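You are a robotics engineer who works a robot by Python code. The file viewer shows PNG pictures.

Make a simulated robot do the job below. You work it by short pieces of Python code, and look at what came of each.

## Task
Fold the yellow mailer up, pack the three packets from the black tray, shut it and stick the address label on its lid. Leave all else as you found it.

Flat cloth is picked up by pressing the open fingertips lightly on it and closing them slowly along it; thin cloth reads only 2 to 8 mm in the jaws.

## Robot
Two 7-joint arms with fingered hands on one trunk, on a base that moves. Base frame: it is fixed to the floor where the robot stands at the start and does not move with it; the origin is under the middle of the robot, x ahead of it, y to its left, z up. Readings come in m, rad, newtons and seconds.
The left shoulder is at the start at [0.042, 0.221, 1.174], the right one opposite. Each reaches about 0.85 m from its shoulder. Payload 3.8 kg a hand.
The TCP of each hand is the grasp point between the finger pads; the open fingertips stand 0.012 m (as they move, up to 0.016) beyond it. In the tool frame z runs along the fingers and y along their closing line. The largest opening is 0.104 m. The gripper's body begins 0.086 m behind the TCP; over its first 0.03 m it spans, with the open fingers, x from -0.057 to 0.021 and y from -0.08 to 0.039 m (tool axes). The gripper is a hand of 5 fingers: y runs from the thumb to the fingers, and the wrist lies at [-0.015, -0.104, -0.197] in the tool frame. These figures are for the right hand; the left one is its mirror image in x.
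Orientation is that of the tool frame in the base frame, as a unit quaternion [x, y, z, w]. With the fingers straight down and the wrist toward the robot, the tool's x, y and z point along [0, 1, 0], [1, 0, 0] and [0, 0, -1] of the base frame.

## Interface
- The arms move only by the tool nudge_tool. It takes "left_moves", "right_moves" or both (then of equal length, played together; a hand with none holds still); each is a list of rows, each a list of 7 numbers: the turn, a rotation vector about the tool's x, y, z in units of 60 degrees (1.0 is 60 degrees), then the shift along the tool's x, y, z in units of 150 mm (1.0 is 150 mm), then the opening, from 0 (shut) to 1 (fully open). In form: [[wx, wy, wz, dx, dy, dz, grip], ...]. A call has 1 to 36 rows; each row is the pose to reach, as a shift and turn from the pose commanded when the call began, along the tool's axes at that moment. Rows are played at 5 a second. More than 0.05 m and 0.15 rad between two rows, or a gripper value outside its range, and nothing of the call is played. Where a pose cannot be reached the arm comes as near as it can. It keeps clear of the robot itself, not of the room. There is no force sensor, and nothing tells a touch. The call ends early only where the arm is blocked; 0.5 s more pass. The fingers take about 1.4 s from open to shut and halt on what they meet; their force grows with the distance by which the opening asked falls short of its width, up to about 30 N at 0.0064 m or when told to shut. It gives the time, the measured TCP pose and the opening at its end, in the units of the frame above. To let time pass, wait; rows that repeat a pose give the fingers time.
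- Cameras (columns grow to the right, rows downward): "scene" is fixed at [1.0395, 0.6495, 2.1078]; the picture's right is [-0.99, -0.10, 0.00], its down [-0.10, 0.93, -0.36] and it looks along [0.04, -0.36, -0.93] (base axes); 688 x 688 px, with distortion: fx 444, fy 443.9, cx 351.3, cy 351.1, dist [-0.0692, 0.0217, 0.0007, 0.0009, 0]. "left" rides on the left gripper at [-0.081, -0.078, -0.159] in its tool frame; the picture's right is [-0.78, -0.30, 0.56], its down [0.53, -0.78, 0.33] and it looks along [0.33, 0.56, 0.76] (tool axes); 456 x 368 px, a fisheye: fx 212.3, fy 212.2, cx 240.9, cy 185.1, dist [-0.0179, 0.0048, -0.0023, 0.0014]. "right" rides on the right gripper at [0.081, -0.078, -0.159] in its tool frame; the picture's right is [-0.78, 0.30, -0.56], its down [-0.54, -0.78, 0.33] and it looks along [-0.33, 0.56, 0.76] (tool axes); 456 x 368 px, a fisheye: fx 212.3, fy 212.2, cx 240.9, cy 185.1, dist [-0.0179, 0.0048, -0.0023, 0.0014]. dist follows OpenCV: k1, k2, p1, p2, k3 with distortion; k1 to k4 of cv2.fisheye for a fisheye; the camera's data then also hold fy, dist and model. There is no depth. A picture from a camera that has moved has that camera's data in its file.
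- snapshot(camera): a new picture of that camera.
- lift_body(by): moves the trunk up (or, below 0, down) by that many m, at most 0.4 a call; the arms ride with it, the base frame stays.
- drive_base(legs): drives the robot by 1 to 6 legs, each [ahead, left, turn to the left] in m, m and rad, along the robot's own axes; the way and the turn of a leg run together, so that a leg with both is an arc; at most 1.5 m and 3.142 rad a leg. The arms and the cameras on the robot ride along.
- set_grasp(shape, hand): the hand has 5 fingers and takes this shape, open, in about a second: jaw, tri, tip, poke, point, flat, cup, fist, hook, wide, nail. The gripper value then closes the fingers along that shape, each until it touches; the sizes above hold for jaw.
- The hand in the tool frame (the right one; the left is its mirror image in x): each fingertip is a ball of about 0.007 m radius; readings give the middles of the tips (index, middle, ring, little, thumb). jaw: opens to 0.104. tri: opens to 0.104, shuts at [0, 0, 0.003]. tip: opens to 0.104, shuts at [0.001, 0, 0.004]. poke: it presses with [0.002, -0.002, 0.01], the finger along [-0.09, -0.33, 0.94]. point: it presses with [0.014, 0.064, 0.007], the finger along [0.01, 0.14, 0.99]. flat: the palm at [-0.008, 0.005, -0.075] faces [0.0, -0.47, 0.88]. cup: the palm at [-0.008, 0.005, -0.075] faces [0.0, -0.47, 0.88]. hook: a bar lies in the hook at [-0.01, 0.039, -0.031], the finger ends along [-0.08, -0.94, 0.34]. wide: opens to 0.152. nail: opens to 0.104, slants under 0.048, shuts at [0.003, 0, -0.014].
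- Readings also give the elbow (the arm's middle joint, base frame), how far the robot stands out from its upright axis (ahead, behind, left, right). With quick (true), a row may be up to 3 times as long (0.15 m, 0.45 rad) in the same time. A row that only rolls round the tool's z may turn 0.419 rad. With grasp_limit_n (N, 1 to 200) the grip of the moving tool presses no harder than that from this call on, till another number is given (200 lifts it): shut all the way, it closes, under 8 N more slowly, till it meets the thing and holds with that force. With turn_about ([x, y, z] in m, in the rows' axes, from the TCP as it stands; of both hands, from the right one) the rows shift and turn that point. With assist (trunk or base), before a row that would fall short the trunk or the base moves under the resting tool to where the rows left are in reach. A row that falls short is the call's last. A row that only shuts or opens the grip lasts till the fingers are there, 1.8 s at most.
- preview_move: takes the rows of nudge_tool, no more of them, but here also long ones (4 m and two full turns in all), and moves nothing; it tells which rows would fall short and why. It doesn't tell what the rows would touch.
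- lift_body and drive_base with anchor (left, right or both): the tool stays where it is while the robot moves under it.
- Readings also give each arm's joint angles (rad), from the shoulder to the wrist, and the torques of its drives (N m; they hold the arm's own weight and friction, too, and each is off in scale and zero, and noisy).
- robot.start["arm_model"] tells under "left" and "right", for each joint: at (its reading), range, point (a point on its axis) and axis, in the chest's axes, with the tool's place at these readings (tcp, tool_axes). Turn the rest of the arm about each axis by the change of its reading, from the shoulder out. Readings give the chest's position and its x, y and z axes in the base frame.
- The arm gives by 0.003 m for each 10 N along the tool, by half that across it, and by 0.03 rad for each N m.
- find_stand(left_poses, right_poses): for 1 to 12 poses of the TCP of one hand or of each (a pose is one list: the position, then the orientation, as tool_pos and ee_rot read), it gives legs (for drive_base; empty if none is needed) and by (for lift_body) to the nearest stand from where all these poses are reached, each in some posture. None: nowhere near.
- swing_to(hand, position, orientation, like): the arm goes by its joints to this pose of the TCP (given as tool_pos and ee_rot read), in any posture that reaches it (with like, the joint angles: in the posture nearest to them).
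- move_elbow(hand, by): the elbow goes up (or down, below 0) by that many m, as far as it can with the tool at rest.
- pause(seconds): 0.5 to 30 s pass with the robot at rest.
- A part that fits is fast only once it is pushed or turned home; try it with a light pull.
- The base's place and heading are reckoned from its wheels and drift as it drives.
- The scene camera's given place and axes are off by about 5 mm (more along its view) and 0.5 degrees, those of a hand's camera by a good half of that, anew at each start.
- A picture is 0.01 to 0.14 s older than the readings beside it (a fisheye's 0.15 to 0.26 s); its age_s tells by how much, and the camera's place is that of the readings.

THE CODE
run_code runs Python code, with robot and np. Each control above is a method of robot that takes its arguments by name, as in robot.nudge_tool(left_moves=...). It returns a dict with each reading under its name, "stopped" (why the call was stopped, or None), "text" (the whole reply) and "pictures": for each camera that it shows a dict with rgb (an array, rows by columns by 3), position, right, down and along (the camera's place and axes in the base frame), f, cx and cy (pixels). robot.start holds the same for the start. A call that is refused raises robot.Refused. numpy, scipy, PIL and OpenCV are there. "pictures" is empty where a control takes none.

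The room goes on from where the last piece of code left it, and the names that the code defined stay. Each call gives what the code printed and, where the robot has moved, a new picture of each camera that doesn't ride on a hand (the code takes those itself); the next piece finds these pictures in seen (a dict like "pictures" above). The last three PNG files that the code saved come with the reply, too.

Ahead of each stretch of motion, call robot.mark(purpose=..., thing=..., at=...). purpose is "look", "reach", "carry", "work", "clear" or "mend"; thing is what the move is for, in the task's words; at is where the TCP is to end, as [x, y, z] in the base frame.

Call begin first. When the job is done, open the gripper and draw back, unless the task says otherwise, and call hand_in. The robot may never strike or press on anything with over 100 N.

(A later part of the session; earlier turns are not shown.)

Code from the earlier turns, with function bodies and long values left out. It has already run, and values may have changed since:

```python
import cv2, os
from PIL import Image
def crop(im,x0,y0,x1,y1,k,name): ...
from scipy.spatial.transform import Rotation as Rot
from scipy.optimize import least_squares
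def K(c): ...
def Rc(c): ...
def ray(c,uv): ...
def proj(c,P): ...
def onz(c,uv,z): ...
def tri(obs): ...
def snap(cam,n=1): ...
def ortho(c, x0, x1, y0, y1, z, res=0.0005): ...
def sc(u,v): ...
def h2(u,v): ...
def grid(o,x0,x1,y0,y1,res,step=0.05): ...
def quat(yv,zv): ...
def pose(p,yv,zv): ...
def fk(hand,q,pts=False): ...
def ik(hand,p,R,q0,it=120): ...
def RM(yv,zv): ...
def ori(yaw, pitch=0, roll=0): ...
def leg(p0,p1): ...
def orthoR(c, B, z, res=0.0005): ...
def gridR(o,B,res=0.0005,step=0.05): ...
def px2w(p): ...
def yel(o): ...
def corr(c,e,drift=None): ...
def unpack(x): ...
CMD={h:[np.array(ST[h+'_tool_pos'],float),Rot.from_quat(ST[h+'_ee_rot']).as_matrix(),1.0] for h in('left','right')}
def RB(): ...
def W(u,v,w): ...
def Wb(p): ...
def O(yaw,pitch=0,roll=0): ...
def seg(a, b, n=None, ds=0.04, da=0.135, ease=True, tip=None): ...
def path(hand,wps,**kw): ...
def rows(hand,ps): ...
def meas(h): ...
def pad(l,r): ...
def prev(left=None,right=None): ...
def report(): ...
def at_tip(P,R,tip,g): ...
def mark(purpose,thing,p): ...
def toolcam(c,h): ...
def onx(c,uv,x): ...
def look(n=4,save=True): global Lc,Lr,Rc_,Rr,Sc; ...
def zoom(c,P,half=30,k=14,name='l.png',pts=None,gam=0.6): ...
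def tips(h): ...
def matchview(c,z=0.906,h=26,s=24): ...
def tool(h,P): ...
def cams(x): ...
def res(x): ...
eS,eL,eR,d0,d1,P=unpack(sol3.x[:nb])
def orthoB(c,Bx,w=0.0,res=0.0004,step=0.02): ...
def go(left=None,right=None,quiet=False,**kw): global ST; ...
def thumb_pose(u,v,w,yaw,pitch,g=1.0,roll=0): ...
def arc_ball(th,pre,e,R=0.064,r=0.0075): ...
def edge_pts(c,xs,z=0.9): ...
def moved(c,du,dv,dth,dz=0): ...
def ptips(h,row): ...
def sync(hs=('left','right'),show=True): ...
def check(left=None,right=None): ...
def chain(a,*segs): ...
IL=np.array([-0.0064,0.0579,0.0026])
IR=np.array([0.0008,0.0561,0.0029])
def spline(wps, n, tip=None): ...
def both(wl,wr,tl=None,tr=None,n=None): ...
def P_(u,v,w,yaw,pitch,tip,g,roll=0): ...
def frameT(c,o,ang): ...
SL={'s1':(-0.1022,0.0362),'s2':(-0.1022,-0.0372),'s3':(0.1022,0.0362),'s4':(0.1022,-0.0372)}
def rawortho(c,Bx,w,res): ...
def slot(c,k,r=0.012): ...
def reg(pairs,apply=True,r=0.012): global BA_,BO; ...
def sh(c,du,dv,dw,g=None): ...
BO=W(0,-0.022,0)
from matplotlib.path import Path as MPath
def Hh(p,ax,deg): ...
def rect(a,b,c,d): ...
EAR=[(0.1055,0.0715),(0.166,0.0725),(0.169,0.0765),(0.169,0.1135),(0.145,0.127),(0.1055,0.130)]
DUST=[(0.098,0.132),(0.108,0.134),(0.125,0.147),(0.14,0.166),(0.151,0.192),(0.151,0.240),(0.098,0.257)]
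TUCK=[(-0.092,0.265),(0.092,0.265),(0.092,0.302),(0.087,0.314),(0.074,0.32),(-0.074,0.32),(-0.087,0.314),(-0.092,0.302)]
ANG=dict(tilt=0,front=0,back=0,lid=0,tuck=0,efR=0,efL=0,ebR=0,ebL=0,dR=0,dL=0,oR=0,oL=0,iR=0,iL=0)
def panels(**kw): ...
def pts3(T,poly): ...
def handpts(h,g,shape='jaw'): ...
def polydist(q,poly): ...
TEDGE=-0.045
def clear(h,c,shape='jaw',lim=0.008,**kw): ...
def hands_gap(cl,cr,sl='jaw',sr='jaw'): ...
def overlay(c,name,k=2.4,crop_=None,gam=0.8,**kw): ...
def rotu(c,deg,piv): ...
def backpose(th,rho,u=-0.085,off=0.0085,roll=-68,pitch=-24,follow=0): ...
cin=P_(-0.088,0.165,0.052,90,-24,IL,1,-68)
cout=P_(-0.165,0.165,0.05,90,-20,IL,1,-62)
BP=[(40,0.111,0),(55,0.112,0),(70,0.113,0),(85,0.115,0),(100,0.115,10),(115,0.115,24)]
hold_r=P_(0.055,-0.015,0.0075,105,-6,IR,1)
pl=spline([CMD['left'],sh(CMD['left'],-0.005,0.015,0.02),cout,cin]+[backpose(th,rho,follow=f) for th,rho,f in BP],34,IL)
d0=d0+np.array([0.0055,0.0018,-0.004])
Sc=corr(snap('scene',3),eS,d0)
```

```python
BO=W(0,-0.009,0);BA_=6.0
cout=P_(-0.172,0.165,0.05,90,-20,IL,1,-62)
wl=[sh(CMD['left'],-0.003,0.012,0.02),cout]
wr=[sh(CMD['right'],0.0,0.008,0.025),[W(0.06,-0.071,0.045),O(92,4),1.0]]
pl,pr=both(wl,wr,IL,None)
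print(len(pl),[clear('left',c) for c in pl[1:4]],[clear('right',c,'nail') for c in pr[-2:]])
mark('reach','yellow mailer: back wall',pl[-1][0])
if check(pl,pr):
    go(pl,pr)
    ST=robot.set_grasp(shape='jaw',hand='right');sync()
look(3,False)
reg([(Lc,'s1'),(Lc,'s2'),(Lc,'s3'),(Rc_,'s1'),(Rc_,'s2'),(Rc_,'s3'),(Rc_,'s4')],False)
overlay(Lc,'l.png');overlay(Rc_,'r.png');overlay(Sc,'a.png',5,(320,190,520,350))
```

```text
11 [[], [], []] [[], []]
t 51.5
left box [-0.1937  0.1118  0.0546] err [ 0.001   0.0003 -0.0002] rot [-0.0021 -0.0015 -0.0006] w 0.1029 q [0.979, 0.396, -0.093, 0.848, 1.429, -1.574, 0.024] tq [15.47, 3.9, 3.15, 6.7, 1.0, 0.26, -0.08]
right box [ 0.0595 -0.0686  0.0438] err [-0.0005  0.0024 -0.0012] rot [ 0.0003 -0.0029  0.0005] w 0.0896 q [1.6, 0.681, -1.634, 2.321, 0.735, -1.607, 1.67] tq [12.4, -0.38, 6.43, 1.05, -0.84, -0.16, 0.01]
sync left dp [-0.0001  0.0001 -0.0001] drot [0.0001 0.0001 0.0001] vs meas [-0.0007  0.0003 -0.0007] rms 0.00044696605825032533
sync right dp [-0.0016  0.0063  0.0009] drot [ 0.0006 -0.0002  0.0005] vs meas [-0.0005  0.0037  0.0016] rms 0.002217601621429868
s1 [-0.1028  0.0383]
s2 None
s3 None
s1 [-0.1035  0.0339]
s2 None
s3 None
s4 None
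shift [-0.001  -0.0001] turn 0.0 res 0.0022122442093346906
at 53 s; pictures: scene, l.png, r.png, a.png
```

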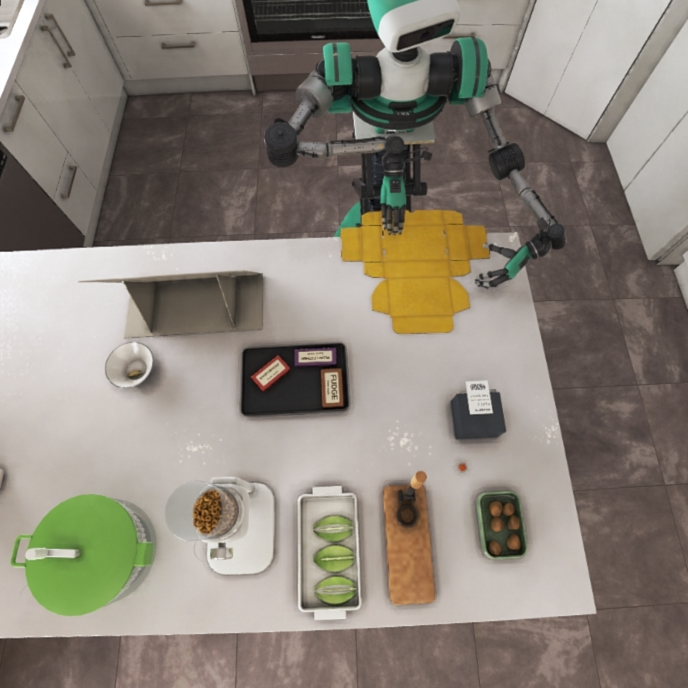

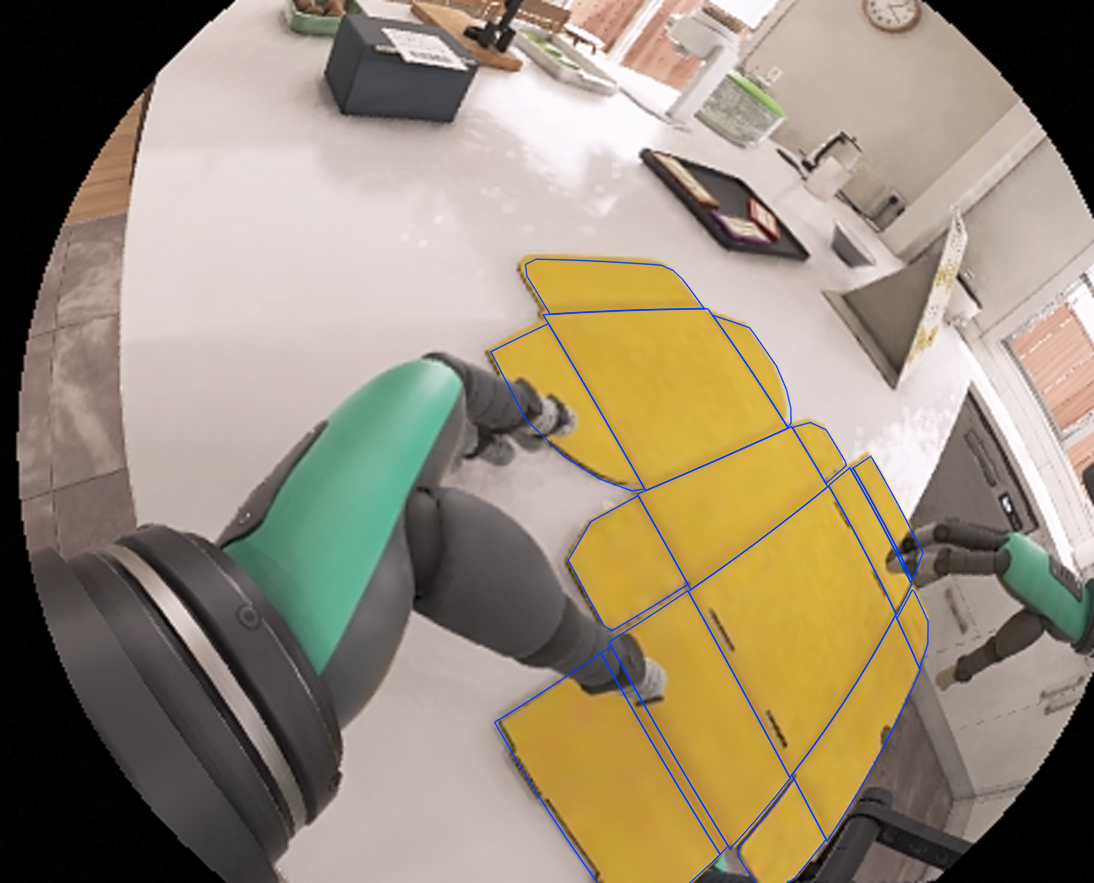

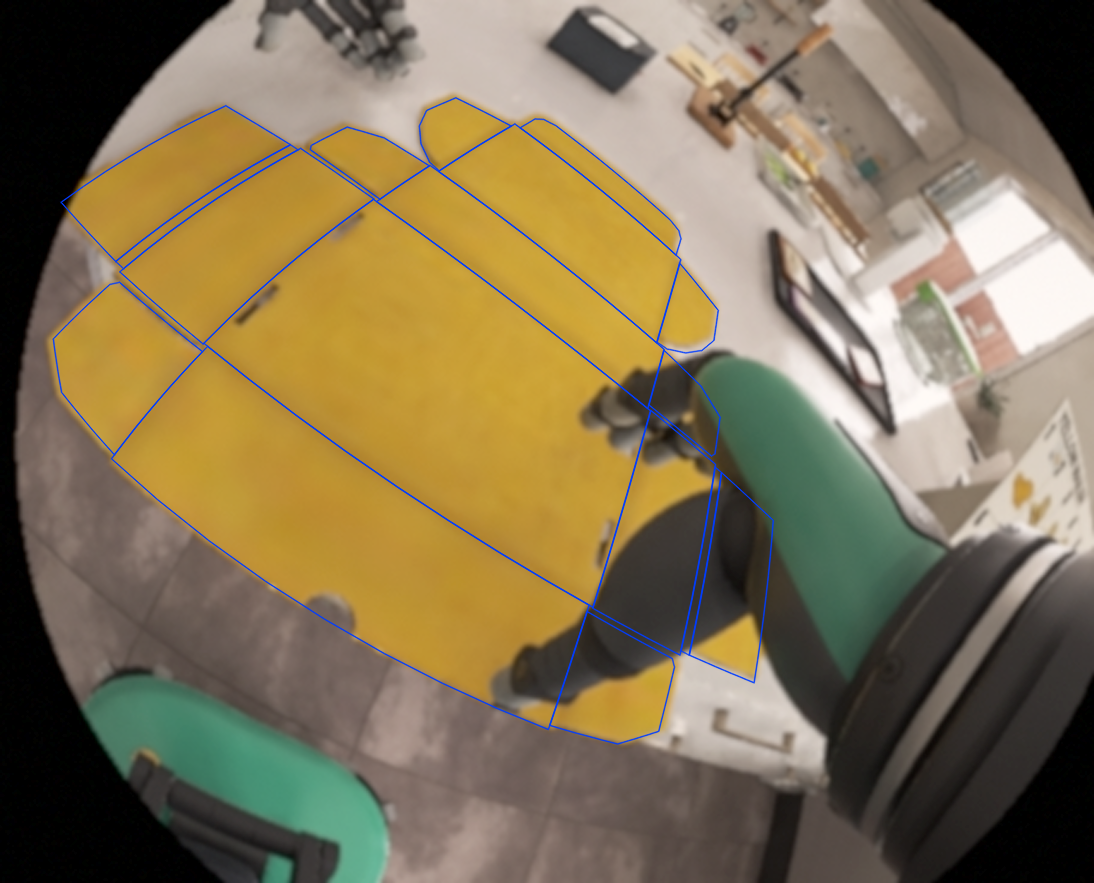

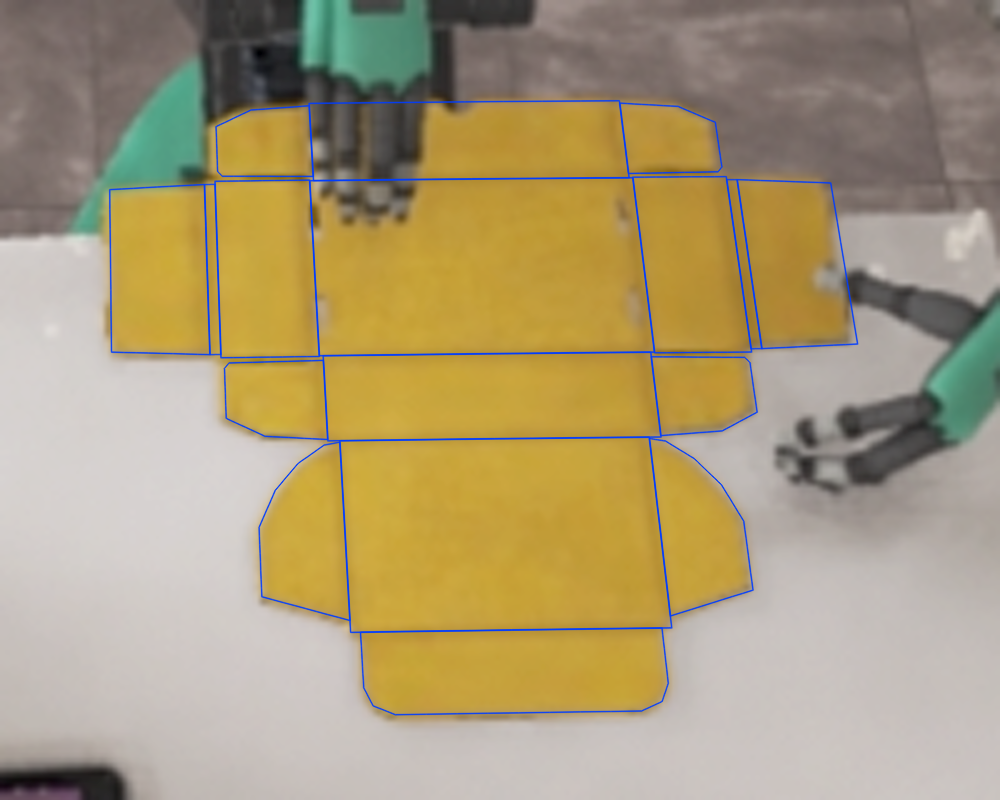

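```python
def sync(hs=('left','right'),show=True):
    for h in hs:
        g=float(CMD[h][2]);D=[(0,0,0,0,0,0),(0,0,0,3,0,0),(0,0,0,-3,0,0),(0,0,0,0,3,0),(0,0,0,0,-3,0),(0,0,0,0,0,-3),(2,0,0,0,0,0),(-2,0,0,0,0,0),(0,2,0,0,0,0),(0,-2,0,0,0,0),(0,0,2,0,0,0),(0,0,-2,0,0,0)]
        Bp=np.array([ptips(h,[*map(float,d),g]) for d in D]);p0,R0_,_=CMD[h]
        def f(x):
            R=R0_@Rot.from_rotvec(x[3:6]).as_matrix();tp=x[6:].reshape(5,3)
            return np.concatenate([(p0+x[:3]+(tp@Rot.from_rotvec(np.array(d[:3])*np.radians(60)).as_matrix().T+np.array(d[3:])*0.15)@R.T-b).ravel() for d,b in zip(D,Bp)])
        s=least_squares(f,np.r_[np.zeros(6),np.array(ST[h+'_fingertips']).ravel()]);x=s.x
        if show: print('sync',h,'dp',x[:3],'drot',x[3:6],'rms %.4f'%np.std(s.fun),'tips',np.round(x[6:].reshape(5,3),4).tolist())
        CMD[h]=[p0+x[:3],R0_@Rot.from_rotvec(x[3:6]).as_matrix(),g]
sync()
TEDGE=-0.036
def panels(**kw):
    A=dict(ANG);A.update(kw);T0=Hh((0,TEDGE),(1,0,0),A['tilt']);out={}
    out['base']=(T0,rect(-.108,.108,-.069,.068))
    Tf=T0@Hh((0,-.069),(-1,0,0),A['front']);out['front']=(Tf,rect(-.1055,.1055,-.133,-.069))
    Tb=T0@Hh((0,.068),(1,0,0),A['back']);out['back']=(Tb,rect(-.1055,.1055,.068,.131))
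    Tl=Tb@Hh((0,.131),(1,0,0),A['lid']);out['lid']=(Tl,rect(-.098,.098,.131,.265))
    out['tuck']=(Tl@Hh((0,.265),(1,0,0),A['tuck']),TUCK)
    for s,n in((1,'R'),(-1,'L')):
        ax=(0,-s,0)
        out['ef'+n]=(Tf@Hh((s*.1055,0),ax,A['ef'+n]),[(s*a,-b-0.001) for a,b in EAR])
        out['eb'+n]=(Tb@Hh((s*.1055,0),ax,A['eb'+n]),[(s*a,b) for a,b in EAR])
        out['d'+n]=(Tl@Hh((s*.098,0),ax,A['d'+n]),[(s*a,b) for a,b in DUST])
        To=T0@Hh((s*.108,0),ax,A['o'+n]);out['o'+n]=(To,rect(s*.108,s*.171,-.0695,.0685))
        Ts=To@Hh((s*.171,0),ax,A['i'+n]/2);out['s'+n]=(Ts,rect(s*.171,s*.178,-.067,.066))
        out['i'+n]=(Ts@Hh((s*.178,0),ax,A['i'+n]/2),[(s*.178,-.067),(s*.241,-.064),(s*.241,.063),(s*.178,.066)])
    return out
MC=np.array([-0.003,0.007,0.004])  # between shut index and middle tips (right)
def tiltpose(t):
    a=np.radians(t);return P_(0.055,TEDGE-0.026*np.cos(a)-0.009*np.sin(a),-0.026*np.sin(a)+0.009*np.cos(a),90,2,MC,0.0)
c0=P_(0.055,-0.062,0.02,90,2,MC,0.0)
pr=seg(CMD['right'],c0,n=6,ease=False)+[c0]+[tiltpose(t) for t in(-6,0,5,10,15,20)]
print(clear('right',pr[-1],tilt=20))
mark('work','yellow mailer: tip it over the table edge',pr[-1][0])
if check(None,pr): go(None,pr)
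print(Wb(tips('right')))
look(3,False)
overlay(Lc,'l.png',tilt=20);overlay(Rc_,'r.png',tilt=20);overlay(Sc,'a.png',5,(320,190,520,350),tilt=20)
```

```text
sync left dp [-0.     -0.0001 -0.0003] drot [0.0001 0.     0.0001] rms 0.0003 tips [[-0.0059, 0.056, 0.004], [0.0111, 0.0591, 0.0039], [0.028, 0.0599, -0.0], [0.0431, 0.0569, -0.019], [-0.001, -0.0589, 0.0021]]
sync right dp [ 0.0011 -0.0042 -0.0013] drot [0.0001 0.0002 0.0006] rms 0.0003 tips [[0.0059, 0.058, 0.0029], [-0.0112, 0.0589, 0.0039], [-0.0269, 0.06, 0.0009], [-0.0431, 0.057, -0.0192], [0.0001, -0.0602, 0.001]]
['index-base(in) 1', 'middle-base(in) -0', 'ring-base(in) 3', 'thumb-base(in) 7', 'index-front(in) 3', 'middle-front(in) 2', 'ring-front(in) 6', 'thumb-front(in) 5']
t 58.9
left box [-0.1941  0.1109  0.0557] err [ 0.0008 -0.0006  0.0013] rot [-0.0015 -0.0015  0.0022] w 0.1029 q [0.979, 0.396, -0.094, 0.852, 1.428, -1.573, 0.026] tq [15.78, 3.75, 3.65, 6.5, 1.06, 0.19, -0.03]
right box [ 0.052  -0.0706  0.0038] err [-0.      0.      0.0005] rot [ 0.0031 -0.002   0.0034] w 0.0002 q [1.522, 0.63, -1.684, 2.258, 0.661, -1.595, 1.721] tq [11.94, -0.26, 6.29, 0.78, -0.76, -0.23, -0.02]
[[ 0.0456 -0.0674  0.0005]
 [ 0.0609 -0.0681  0.0014]
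 [ 0.0784 -0.068   0.0029]
 [ 0.0951 -0.0652  0.0154]
 [ 0.0514 -0.0708  0.0023]]
at 59 s; pictures: scene, l.png, r.png, a.png
```

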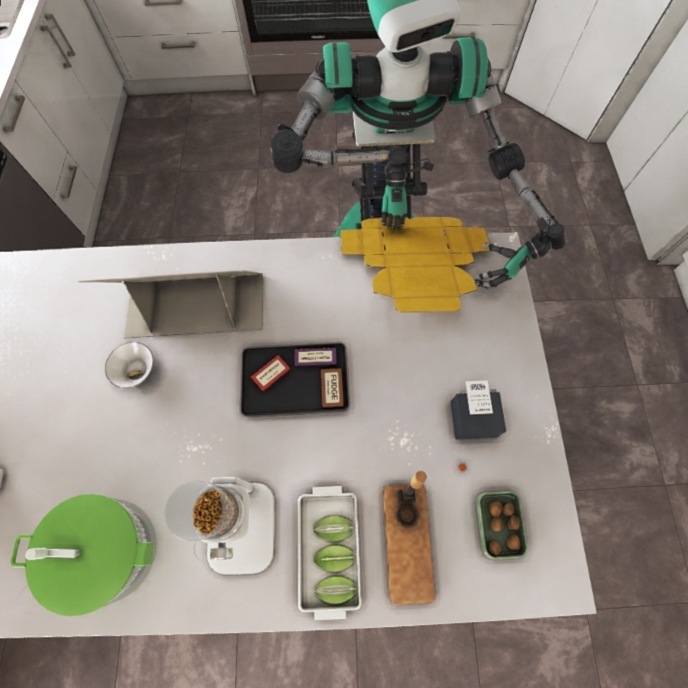

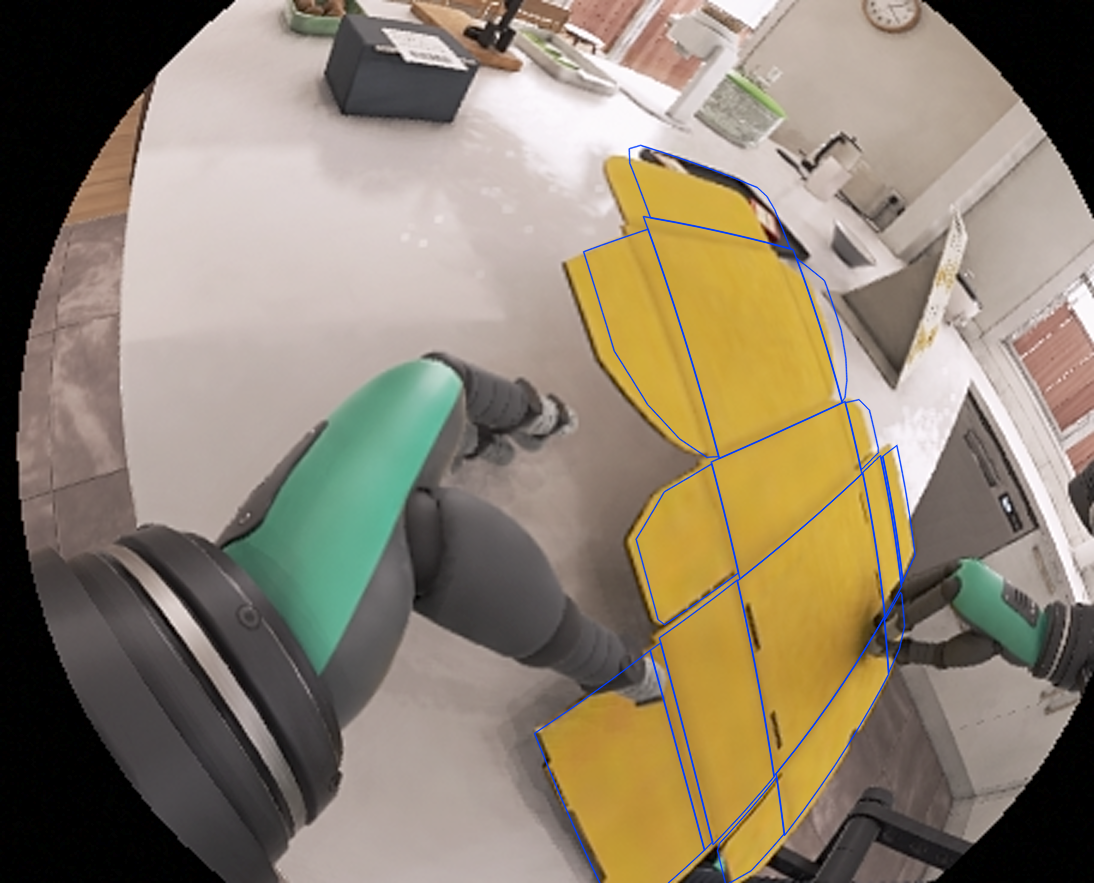

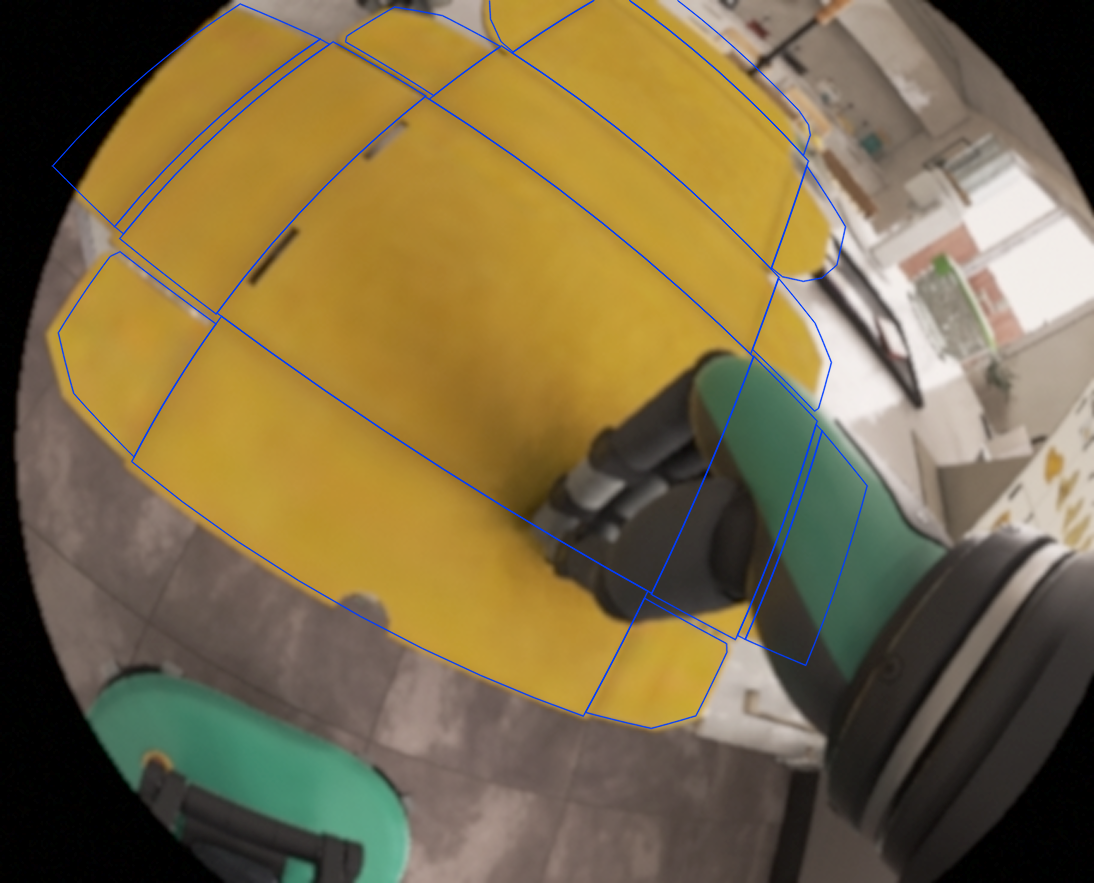

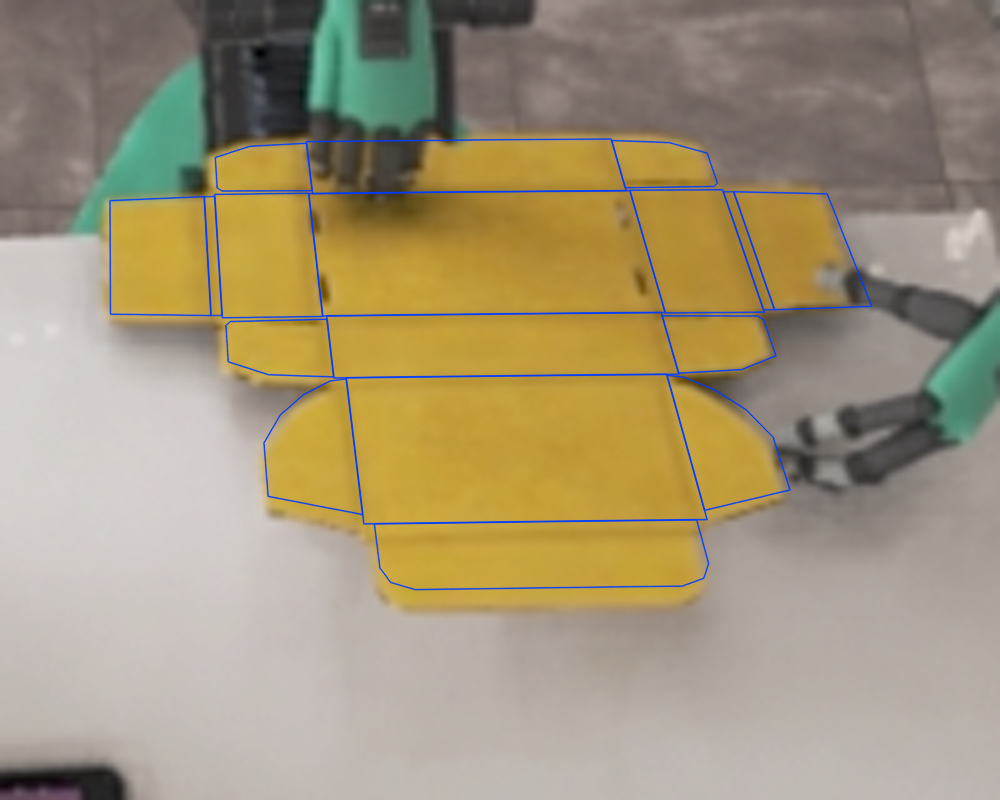

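```python
cin=P_(-0.086,0.180,0.054,90,-22,IL,1,-73)
pl=spline([CMD['left'],P_(-0.15,0.178,0.053,90,-21,IL,1,-70),cin],7,IL)
pr=[tiltpose(23),tiltpose(25.5)]
for c in pl[2:]: print(clear('left',c,tilt=23.5,back=-2,lid=-1))
mark('reach','yellow mailer: back wall',pl[-1][0])
if check(pl,pr): go(pl,pr)
look(3,False)
overlay(Lc,'l.png',tilt=23.5,back=-2,lid=-1);overlay(Sc,'a.png',5,(320,190,520,350),tilt=23.5,back=-2,lid=-1)
```

```text
['little-table 6']
['thumb-ebL(in) 6', 'little-table 6']
['thumb-ebL(in) 4', 'little-table 5']
['thumb-ebL(in) 1', 'index-dL(out) 3', 'little-table 5']
['thumb-ebL(in) 1', 'index-dL(out) 1', 'little-table 5']
t 60.6
left box [-0.1103  0.128   0.0522] err [ 0.0006  0.0007 -0.0027] rot [-0.0018  0.0039  0.0054] w 0.1029 q [0.991, 0.234, -0.068, 0.75, 1.475, -1.503, 0.007] tq [16.26, 2.08, 2.2, 6.71, 1.13, 0.11, -0.02]
right box [ 0.0521 -0.0701  0.0014] err [0.0001 0.0003 0.0007] rot [ 0.0031 -0.002   0.0034] w 0.0002 q [1.538, 0.628, -1.705, 2.255, 0.663, -1.585, 1.733] tq [11.89, 0.37, 6.02, 1.42, -0.58, 0.02, -0.04]
at 61 s; pictures: scene, l.png, a.png
```

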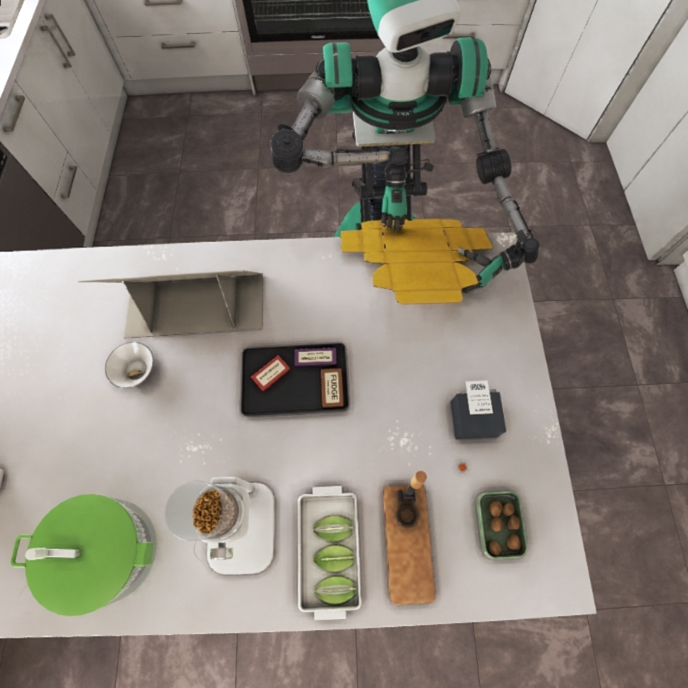

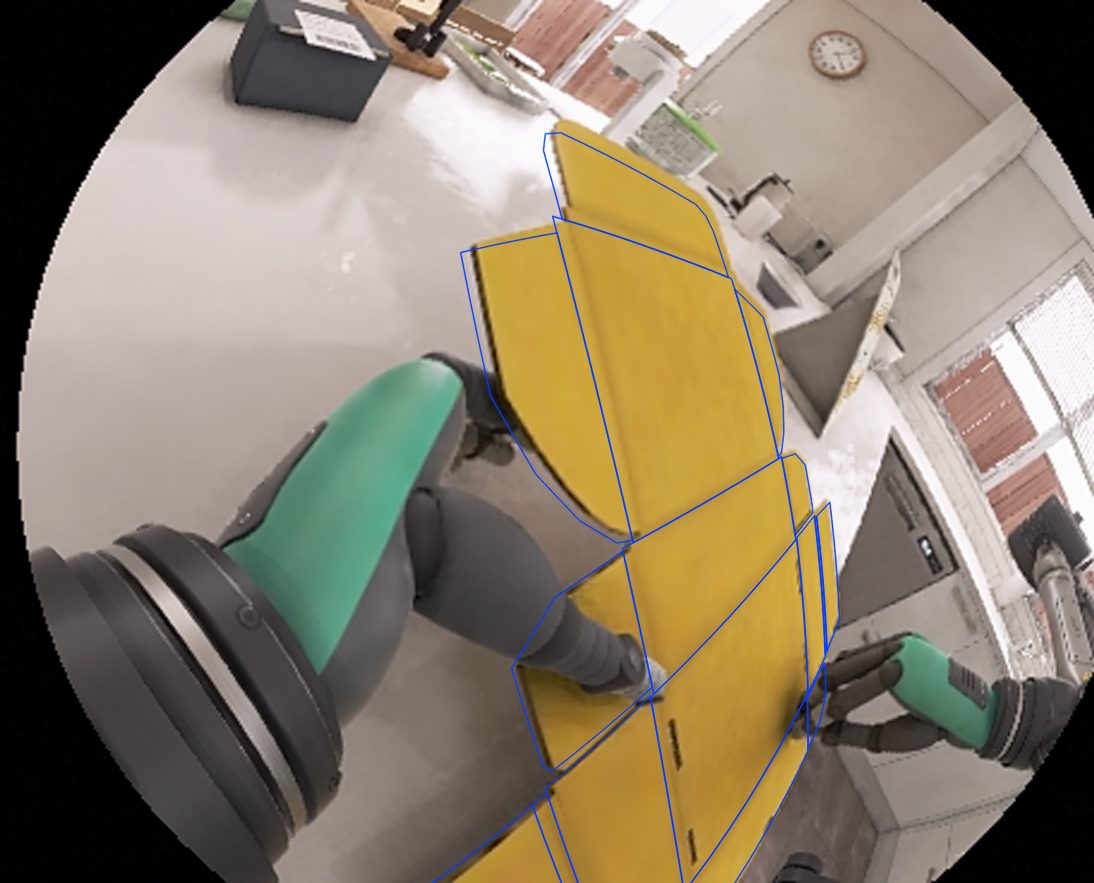

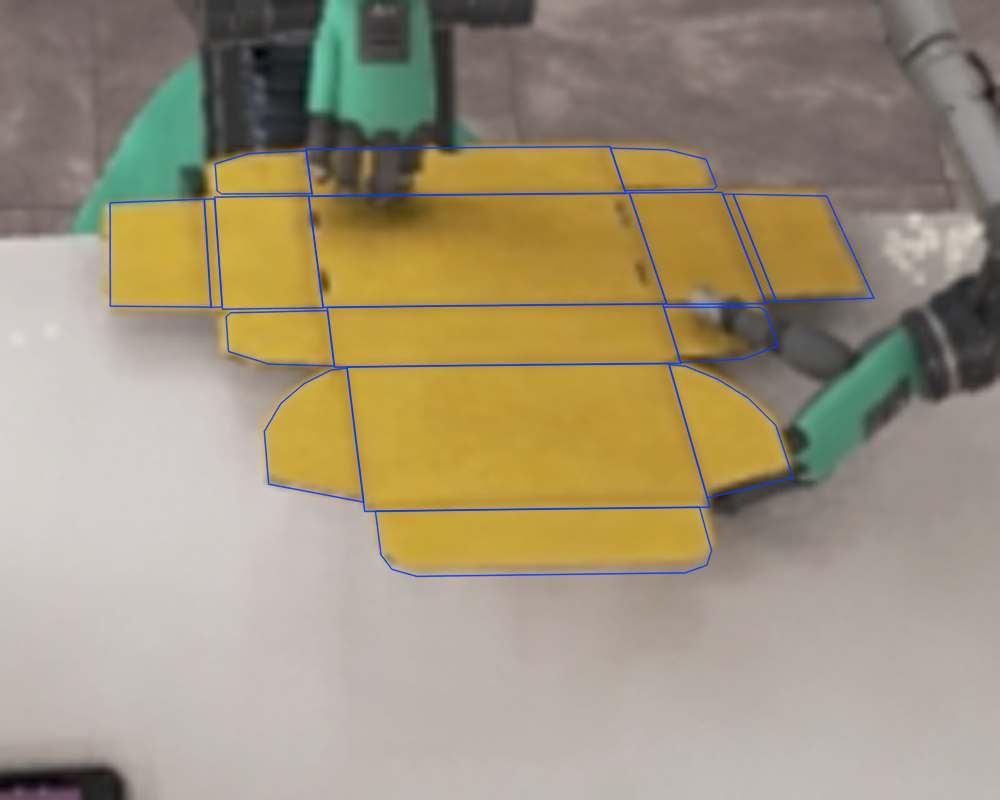

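```python
def TC(u,v,w,yaw,pitch,g,roll=0): return [W(u,v,w),O(yaw,pitch,roll),g]
pr=[TC(0.052,-0.066,0.010,90,2,0),TC(0.052,-0.042,0.020,90,2,0),TC(0.052,-0.014,0.030,90,2,0),TC(0.052,-0.008,0.025,90,2,0),TC(0.052,-0.007,0.018,90,2,0),TC(0.052,-0.007,0.013,90,2,0),TC(0.052,-0.007,0.010,90,2,0)]
pl=[CMD['left']]*7+[backpose(36,0.125,roll=-73,pitch=-22),backpose(46,0.121,roll=-73,pitch=-23),backpose(56,0.118,roll=-72,pitch=-24)]
mark('work','yellow mailer: back wall',pl[-1][0])
if check(pl,pr): go(pl,pr)
look(3,False)
overlay(Lc,'l.png',back=60);overlay(Rc_,'r.png',back=60);overlay(Sc,'a.png',5,(320,180,520,340),back=60)
```

```text
t 63.3
left box [-0.1113  0.0873  0.0961] err [ 0.0003 -0.0019  0.0011] rot [ 0.0004  0.0002 -0.0007] w 0.1019 q [0.855, 0.279, -0.044, 1.1, 1.496, -1.574, 0.22] tq [16.24, 1.31, 2.32, 7.54, 1.67, -0.05, -0.16]
right box [ 0.0495 -0.0064  0.0173] err [-0.0025  0.0006  0.0073] rot [0.0095 0.0056 0.0035] w 0.0002 q [1.562, 0.621, -1.651, 2.068, 0.719, -1.468, 1.585] tq [8.03, 1.12, 2.07, 0.36, 0.61, -0.2, -0.22]
at 63 s; pictures: scene, l.png, r.png, a.png
```

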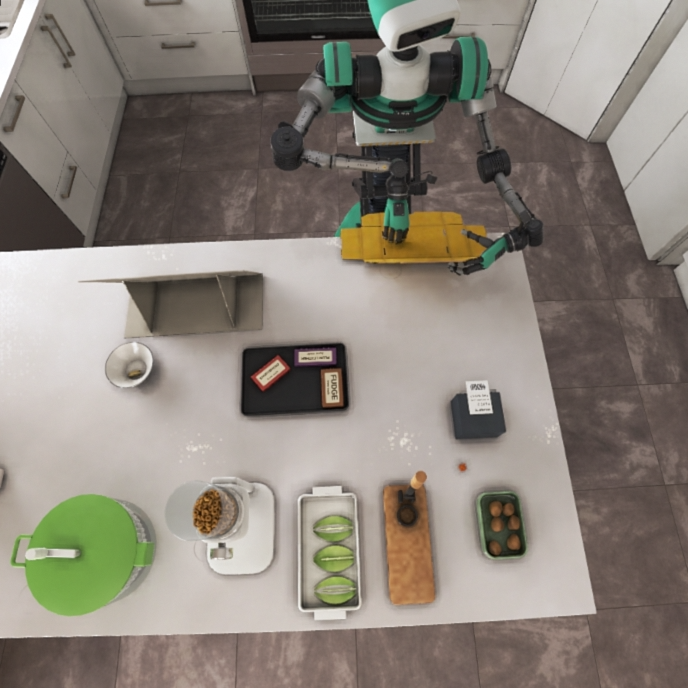

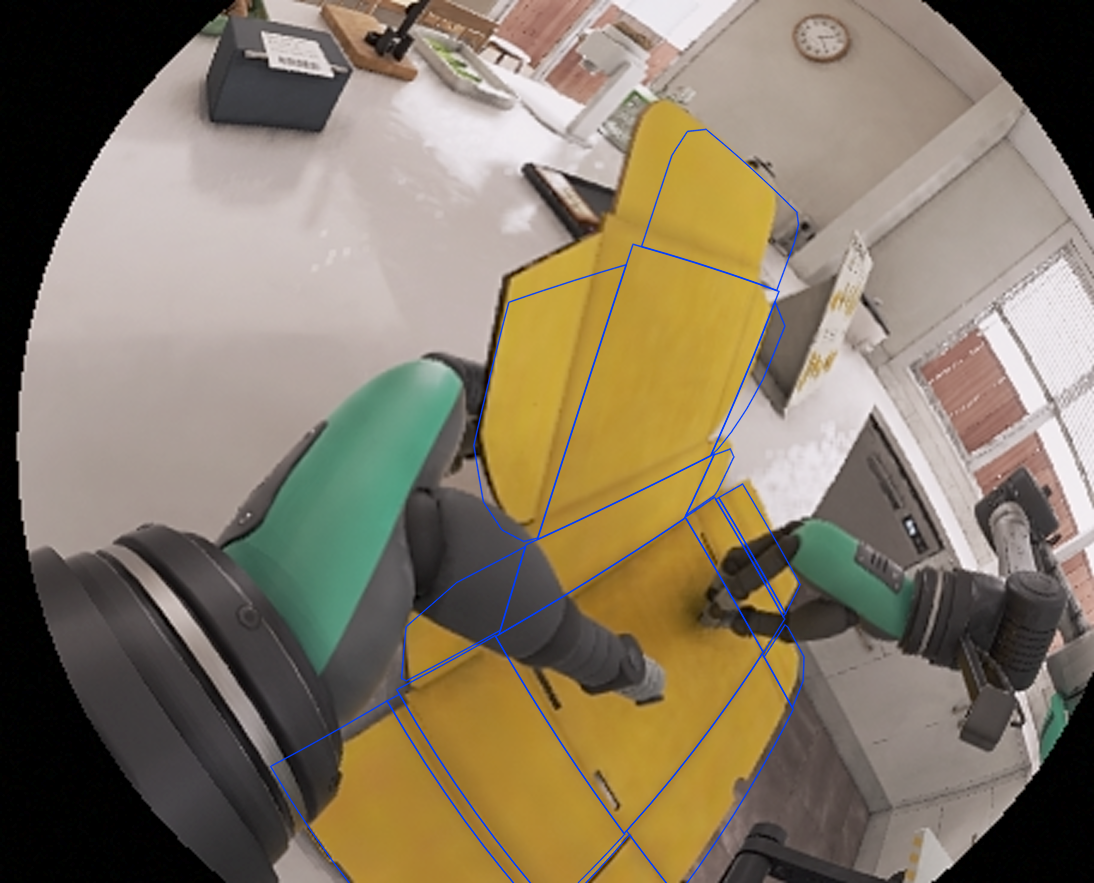

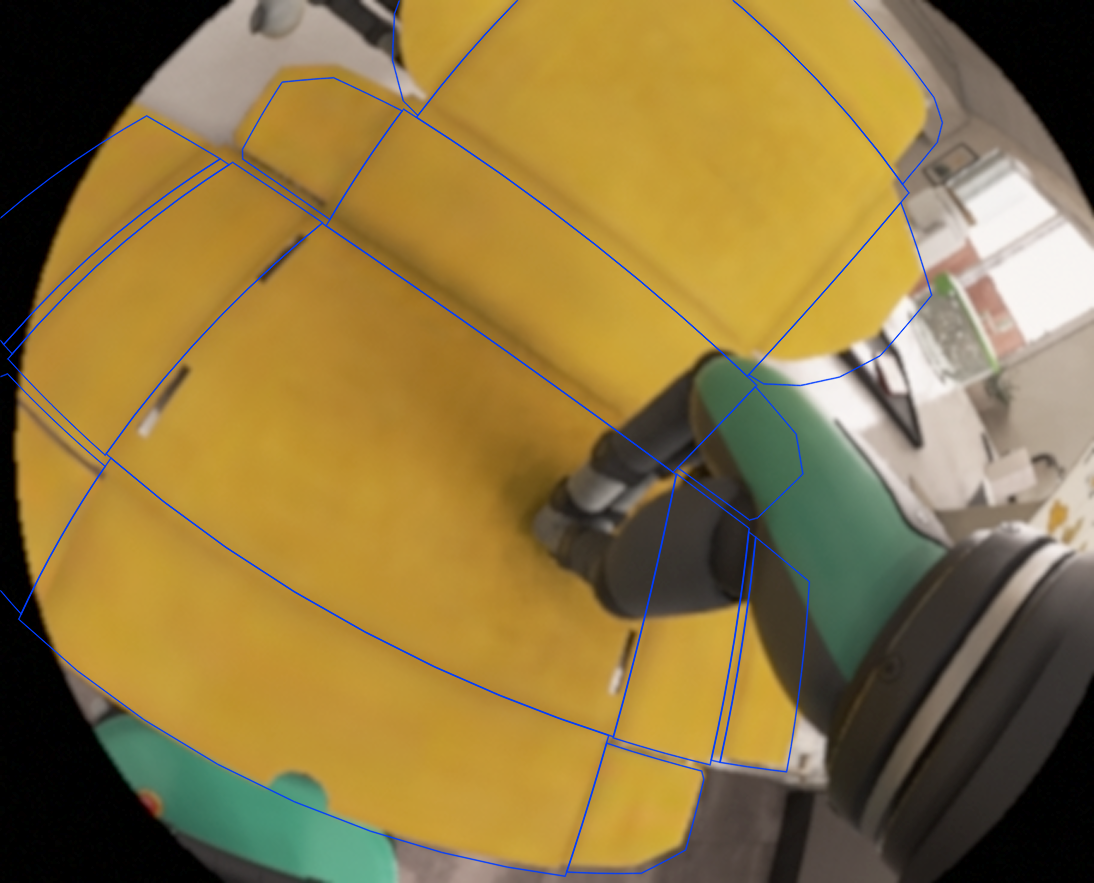

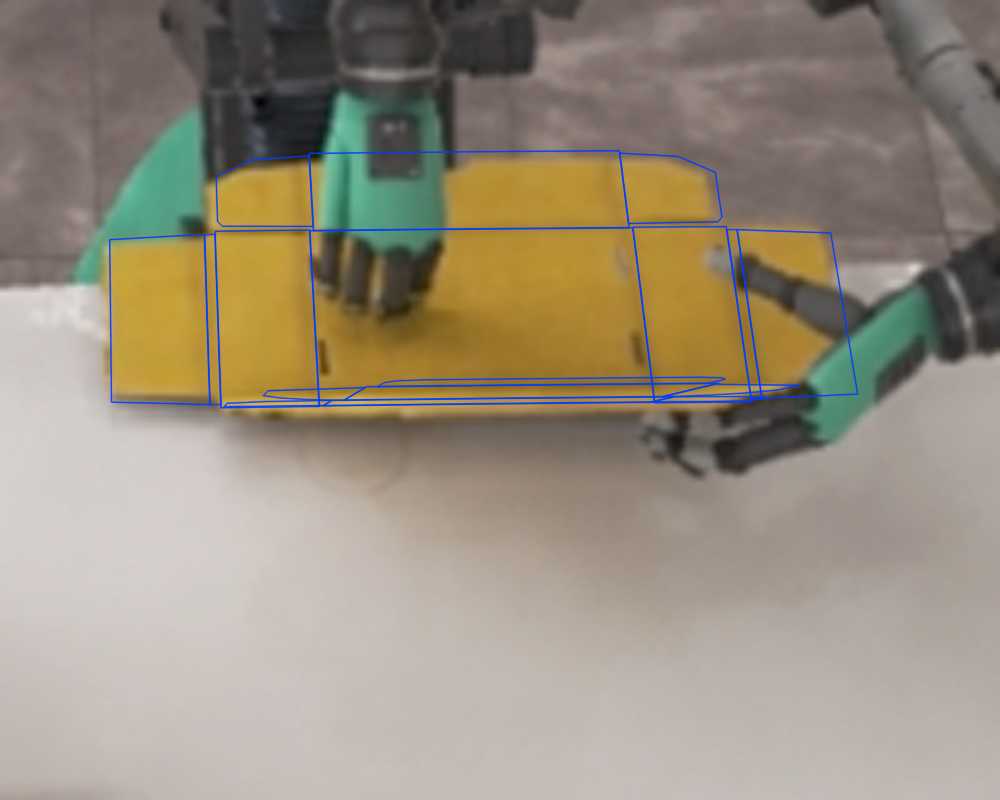

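```python
def z24(u,v): return np.array([(u+.5)/2.4-.5,(v+.5)/2.4-.5])
def fitm(obs,free,pose=True,apply=False,**init):
    global BO,BA_
    A=dict(ANG);A.update(init)
    def f(x):
        a=dict(A);a.update(dict(zip(free,x[3:])));PN=panels(**a);D=Rot.from_euler('z',BA_+x[2],degrees=True).as_matrix();o=W(x[0]/1000,x[1]/1000,0)
        r=[proj(c,o+D@pts3(PN[k][0],[uv])[0])[0]-px for c,k,uv,px in obs]
        return np.r_[np.ravel(r),x[:3]*(0.02 if pose else 50)]
    s=least_squares(f,np.r_[0,0,0,[A[k] for k in free]],loss='soft_l1');x=s.x
    print('du,dv mm, turn',np.round(x[:3],1),dict(zip(free,np.round(x[3:],1))),'res',np.round(np.linalg.norm(s.fun[:-3].reshape(-1,2),axis=1),1))
    if apply: BO=W(x[0]/1000,x[1]/1000,0);BA_+=x[2]
    return dict(zip(free,x[3:]))
obs=[(Lc,'lid',(-.095,.265),z24(612,215)),(Lc,'dL',(-.151,.240),z24(505,277)),(Lc,'lid',(-.098,.132),z24(533,522)),(Lc,'lid',(.1,.131),z24(712,441)),(Lc,'base',SL['s1'],z24(548,690)),(Lc,'base',SL['s2'],z24(607,790)),(Lc,'iR',(.241,.063),z24(746,482)),
(Rc_,'base',SL['s1'],z24(283,258)),(Rc_,'base',SL['s2'],z24(163,402)),(Rc_,'base',SL['s4'],z24(622,662)),(Rc_,'lid',(-.1,.131),z24(425,96)),(Rc_,'lid',(.1,.131),z24(745,350)),(Rc_,'iL',(-.241,.063),z24(133,103)),(Rc_,'front',(0,-.1235),z24(303,774))]
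a=fitm(obs,['tilt','back','lid','dL','front'],back=55);print(Wb(tips('right')),Wb(tips('left')))
```

```text
du,dv mm, turn [-0.5 -2.   1.3] {'tilt': np.float64(7.6), 'back': np.float64(39.5), 'lid': np.float64(9.2), 'dL': np.float64(8.9), 'front': np.float64(-1.0)} res [0.4 0.4 0.3 1.8 0.8 1.3 3.  0.9 0.1 0.1 2.4 4.6 1.1 0.8]
[[ 0.0425 -0.0028  0.0135]
 [ 0.0581 -0.0034  0.0138]
 [ 0.0759 -0.0038  0.0163]
 [ 0.0926 -0.0011  0.0286]
 [ 0.0504 -0.0057  0.0156]] [[-0.0842  0.1403  0.0938]
 [-0.088   0.1397  0.0763]
 [-0.0961  0.1423  0.0618]
 [-0.1191  0.1474  0.0535]
 [-0.1325  0.0321  0.1036]]
at 63 s; pictures: none, as the robot has not moved
```

```python
BO=W(-0.0005,-0.002,0);BA_+=1.0;TEDGE=-0.034
pr=[sh(CMD['right'],0,0.001,-0.0015)]
pl=[backpose(th,0.117,roll=-72,pitch=-24) for th in(62,70,78,86,92)]
mark('work','yellow mailer: back wall',pl[-1][0])
if check(pl,pr): go(pl,pr)
look(3,False)
kw=dict(back=87,lid=10,dL=3)
overlay(Lc,'l.png',**kw);overlay(Rc_,'r.png',**kw);overlay(Sc,'a.png',5,(320,160,520,320),**kw)
```

```text
t 64.8
left box [-0.1112  0.0202  0.1198] err [ 0.0005 -0.0003  0.0007] rot [-0.003   0.0021  0.0041] w 0.1013 q [0.6, 0.353, 0.026, 1.564, 1.559, -1.573, 0.445] tq [13.14, 2.78, 2.97, 6.41, 1.6, 0.13, -0.18]
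right box [ 0.0515 -0.0039  0.0156] err [-0.0009  0.0011  0.0071] rot [0.0073 0.0016 0.0034] w 0.0002 q [1.562, 0.618, -1.651, 2.065, 0.723, -1.468, 1.581] tq [10.24, 0.13, 3.91, -0.68, -0.28, -0.19, -0.05]
at 65 s; pictures: scene, l.png, r.png, a.png
```

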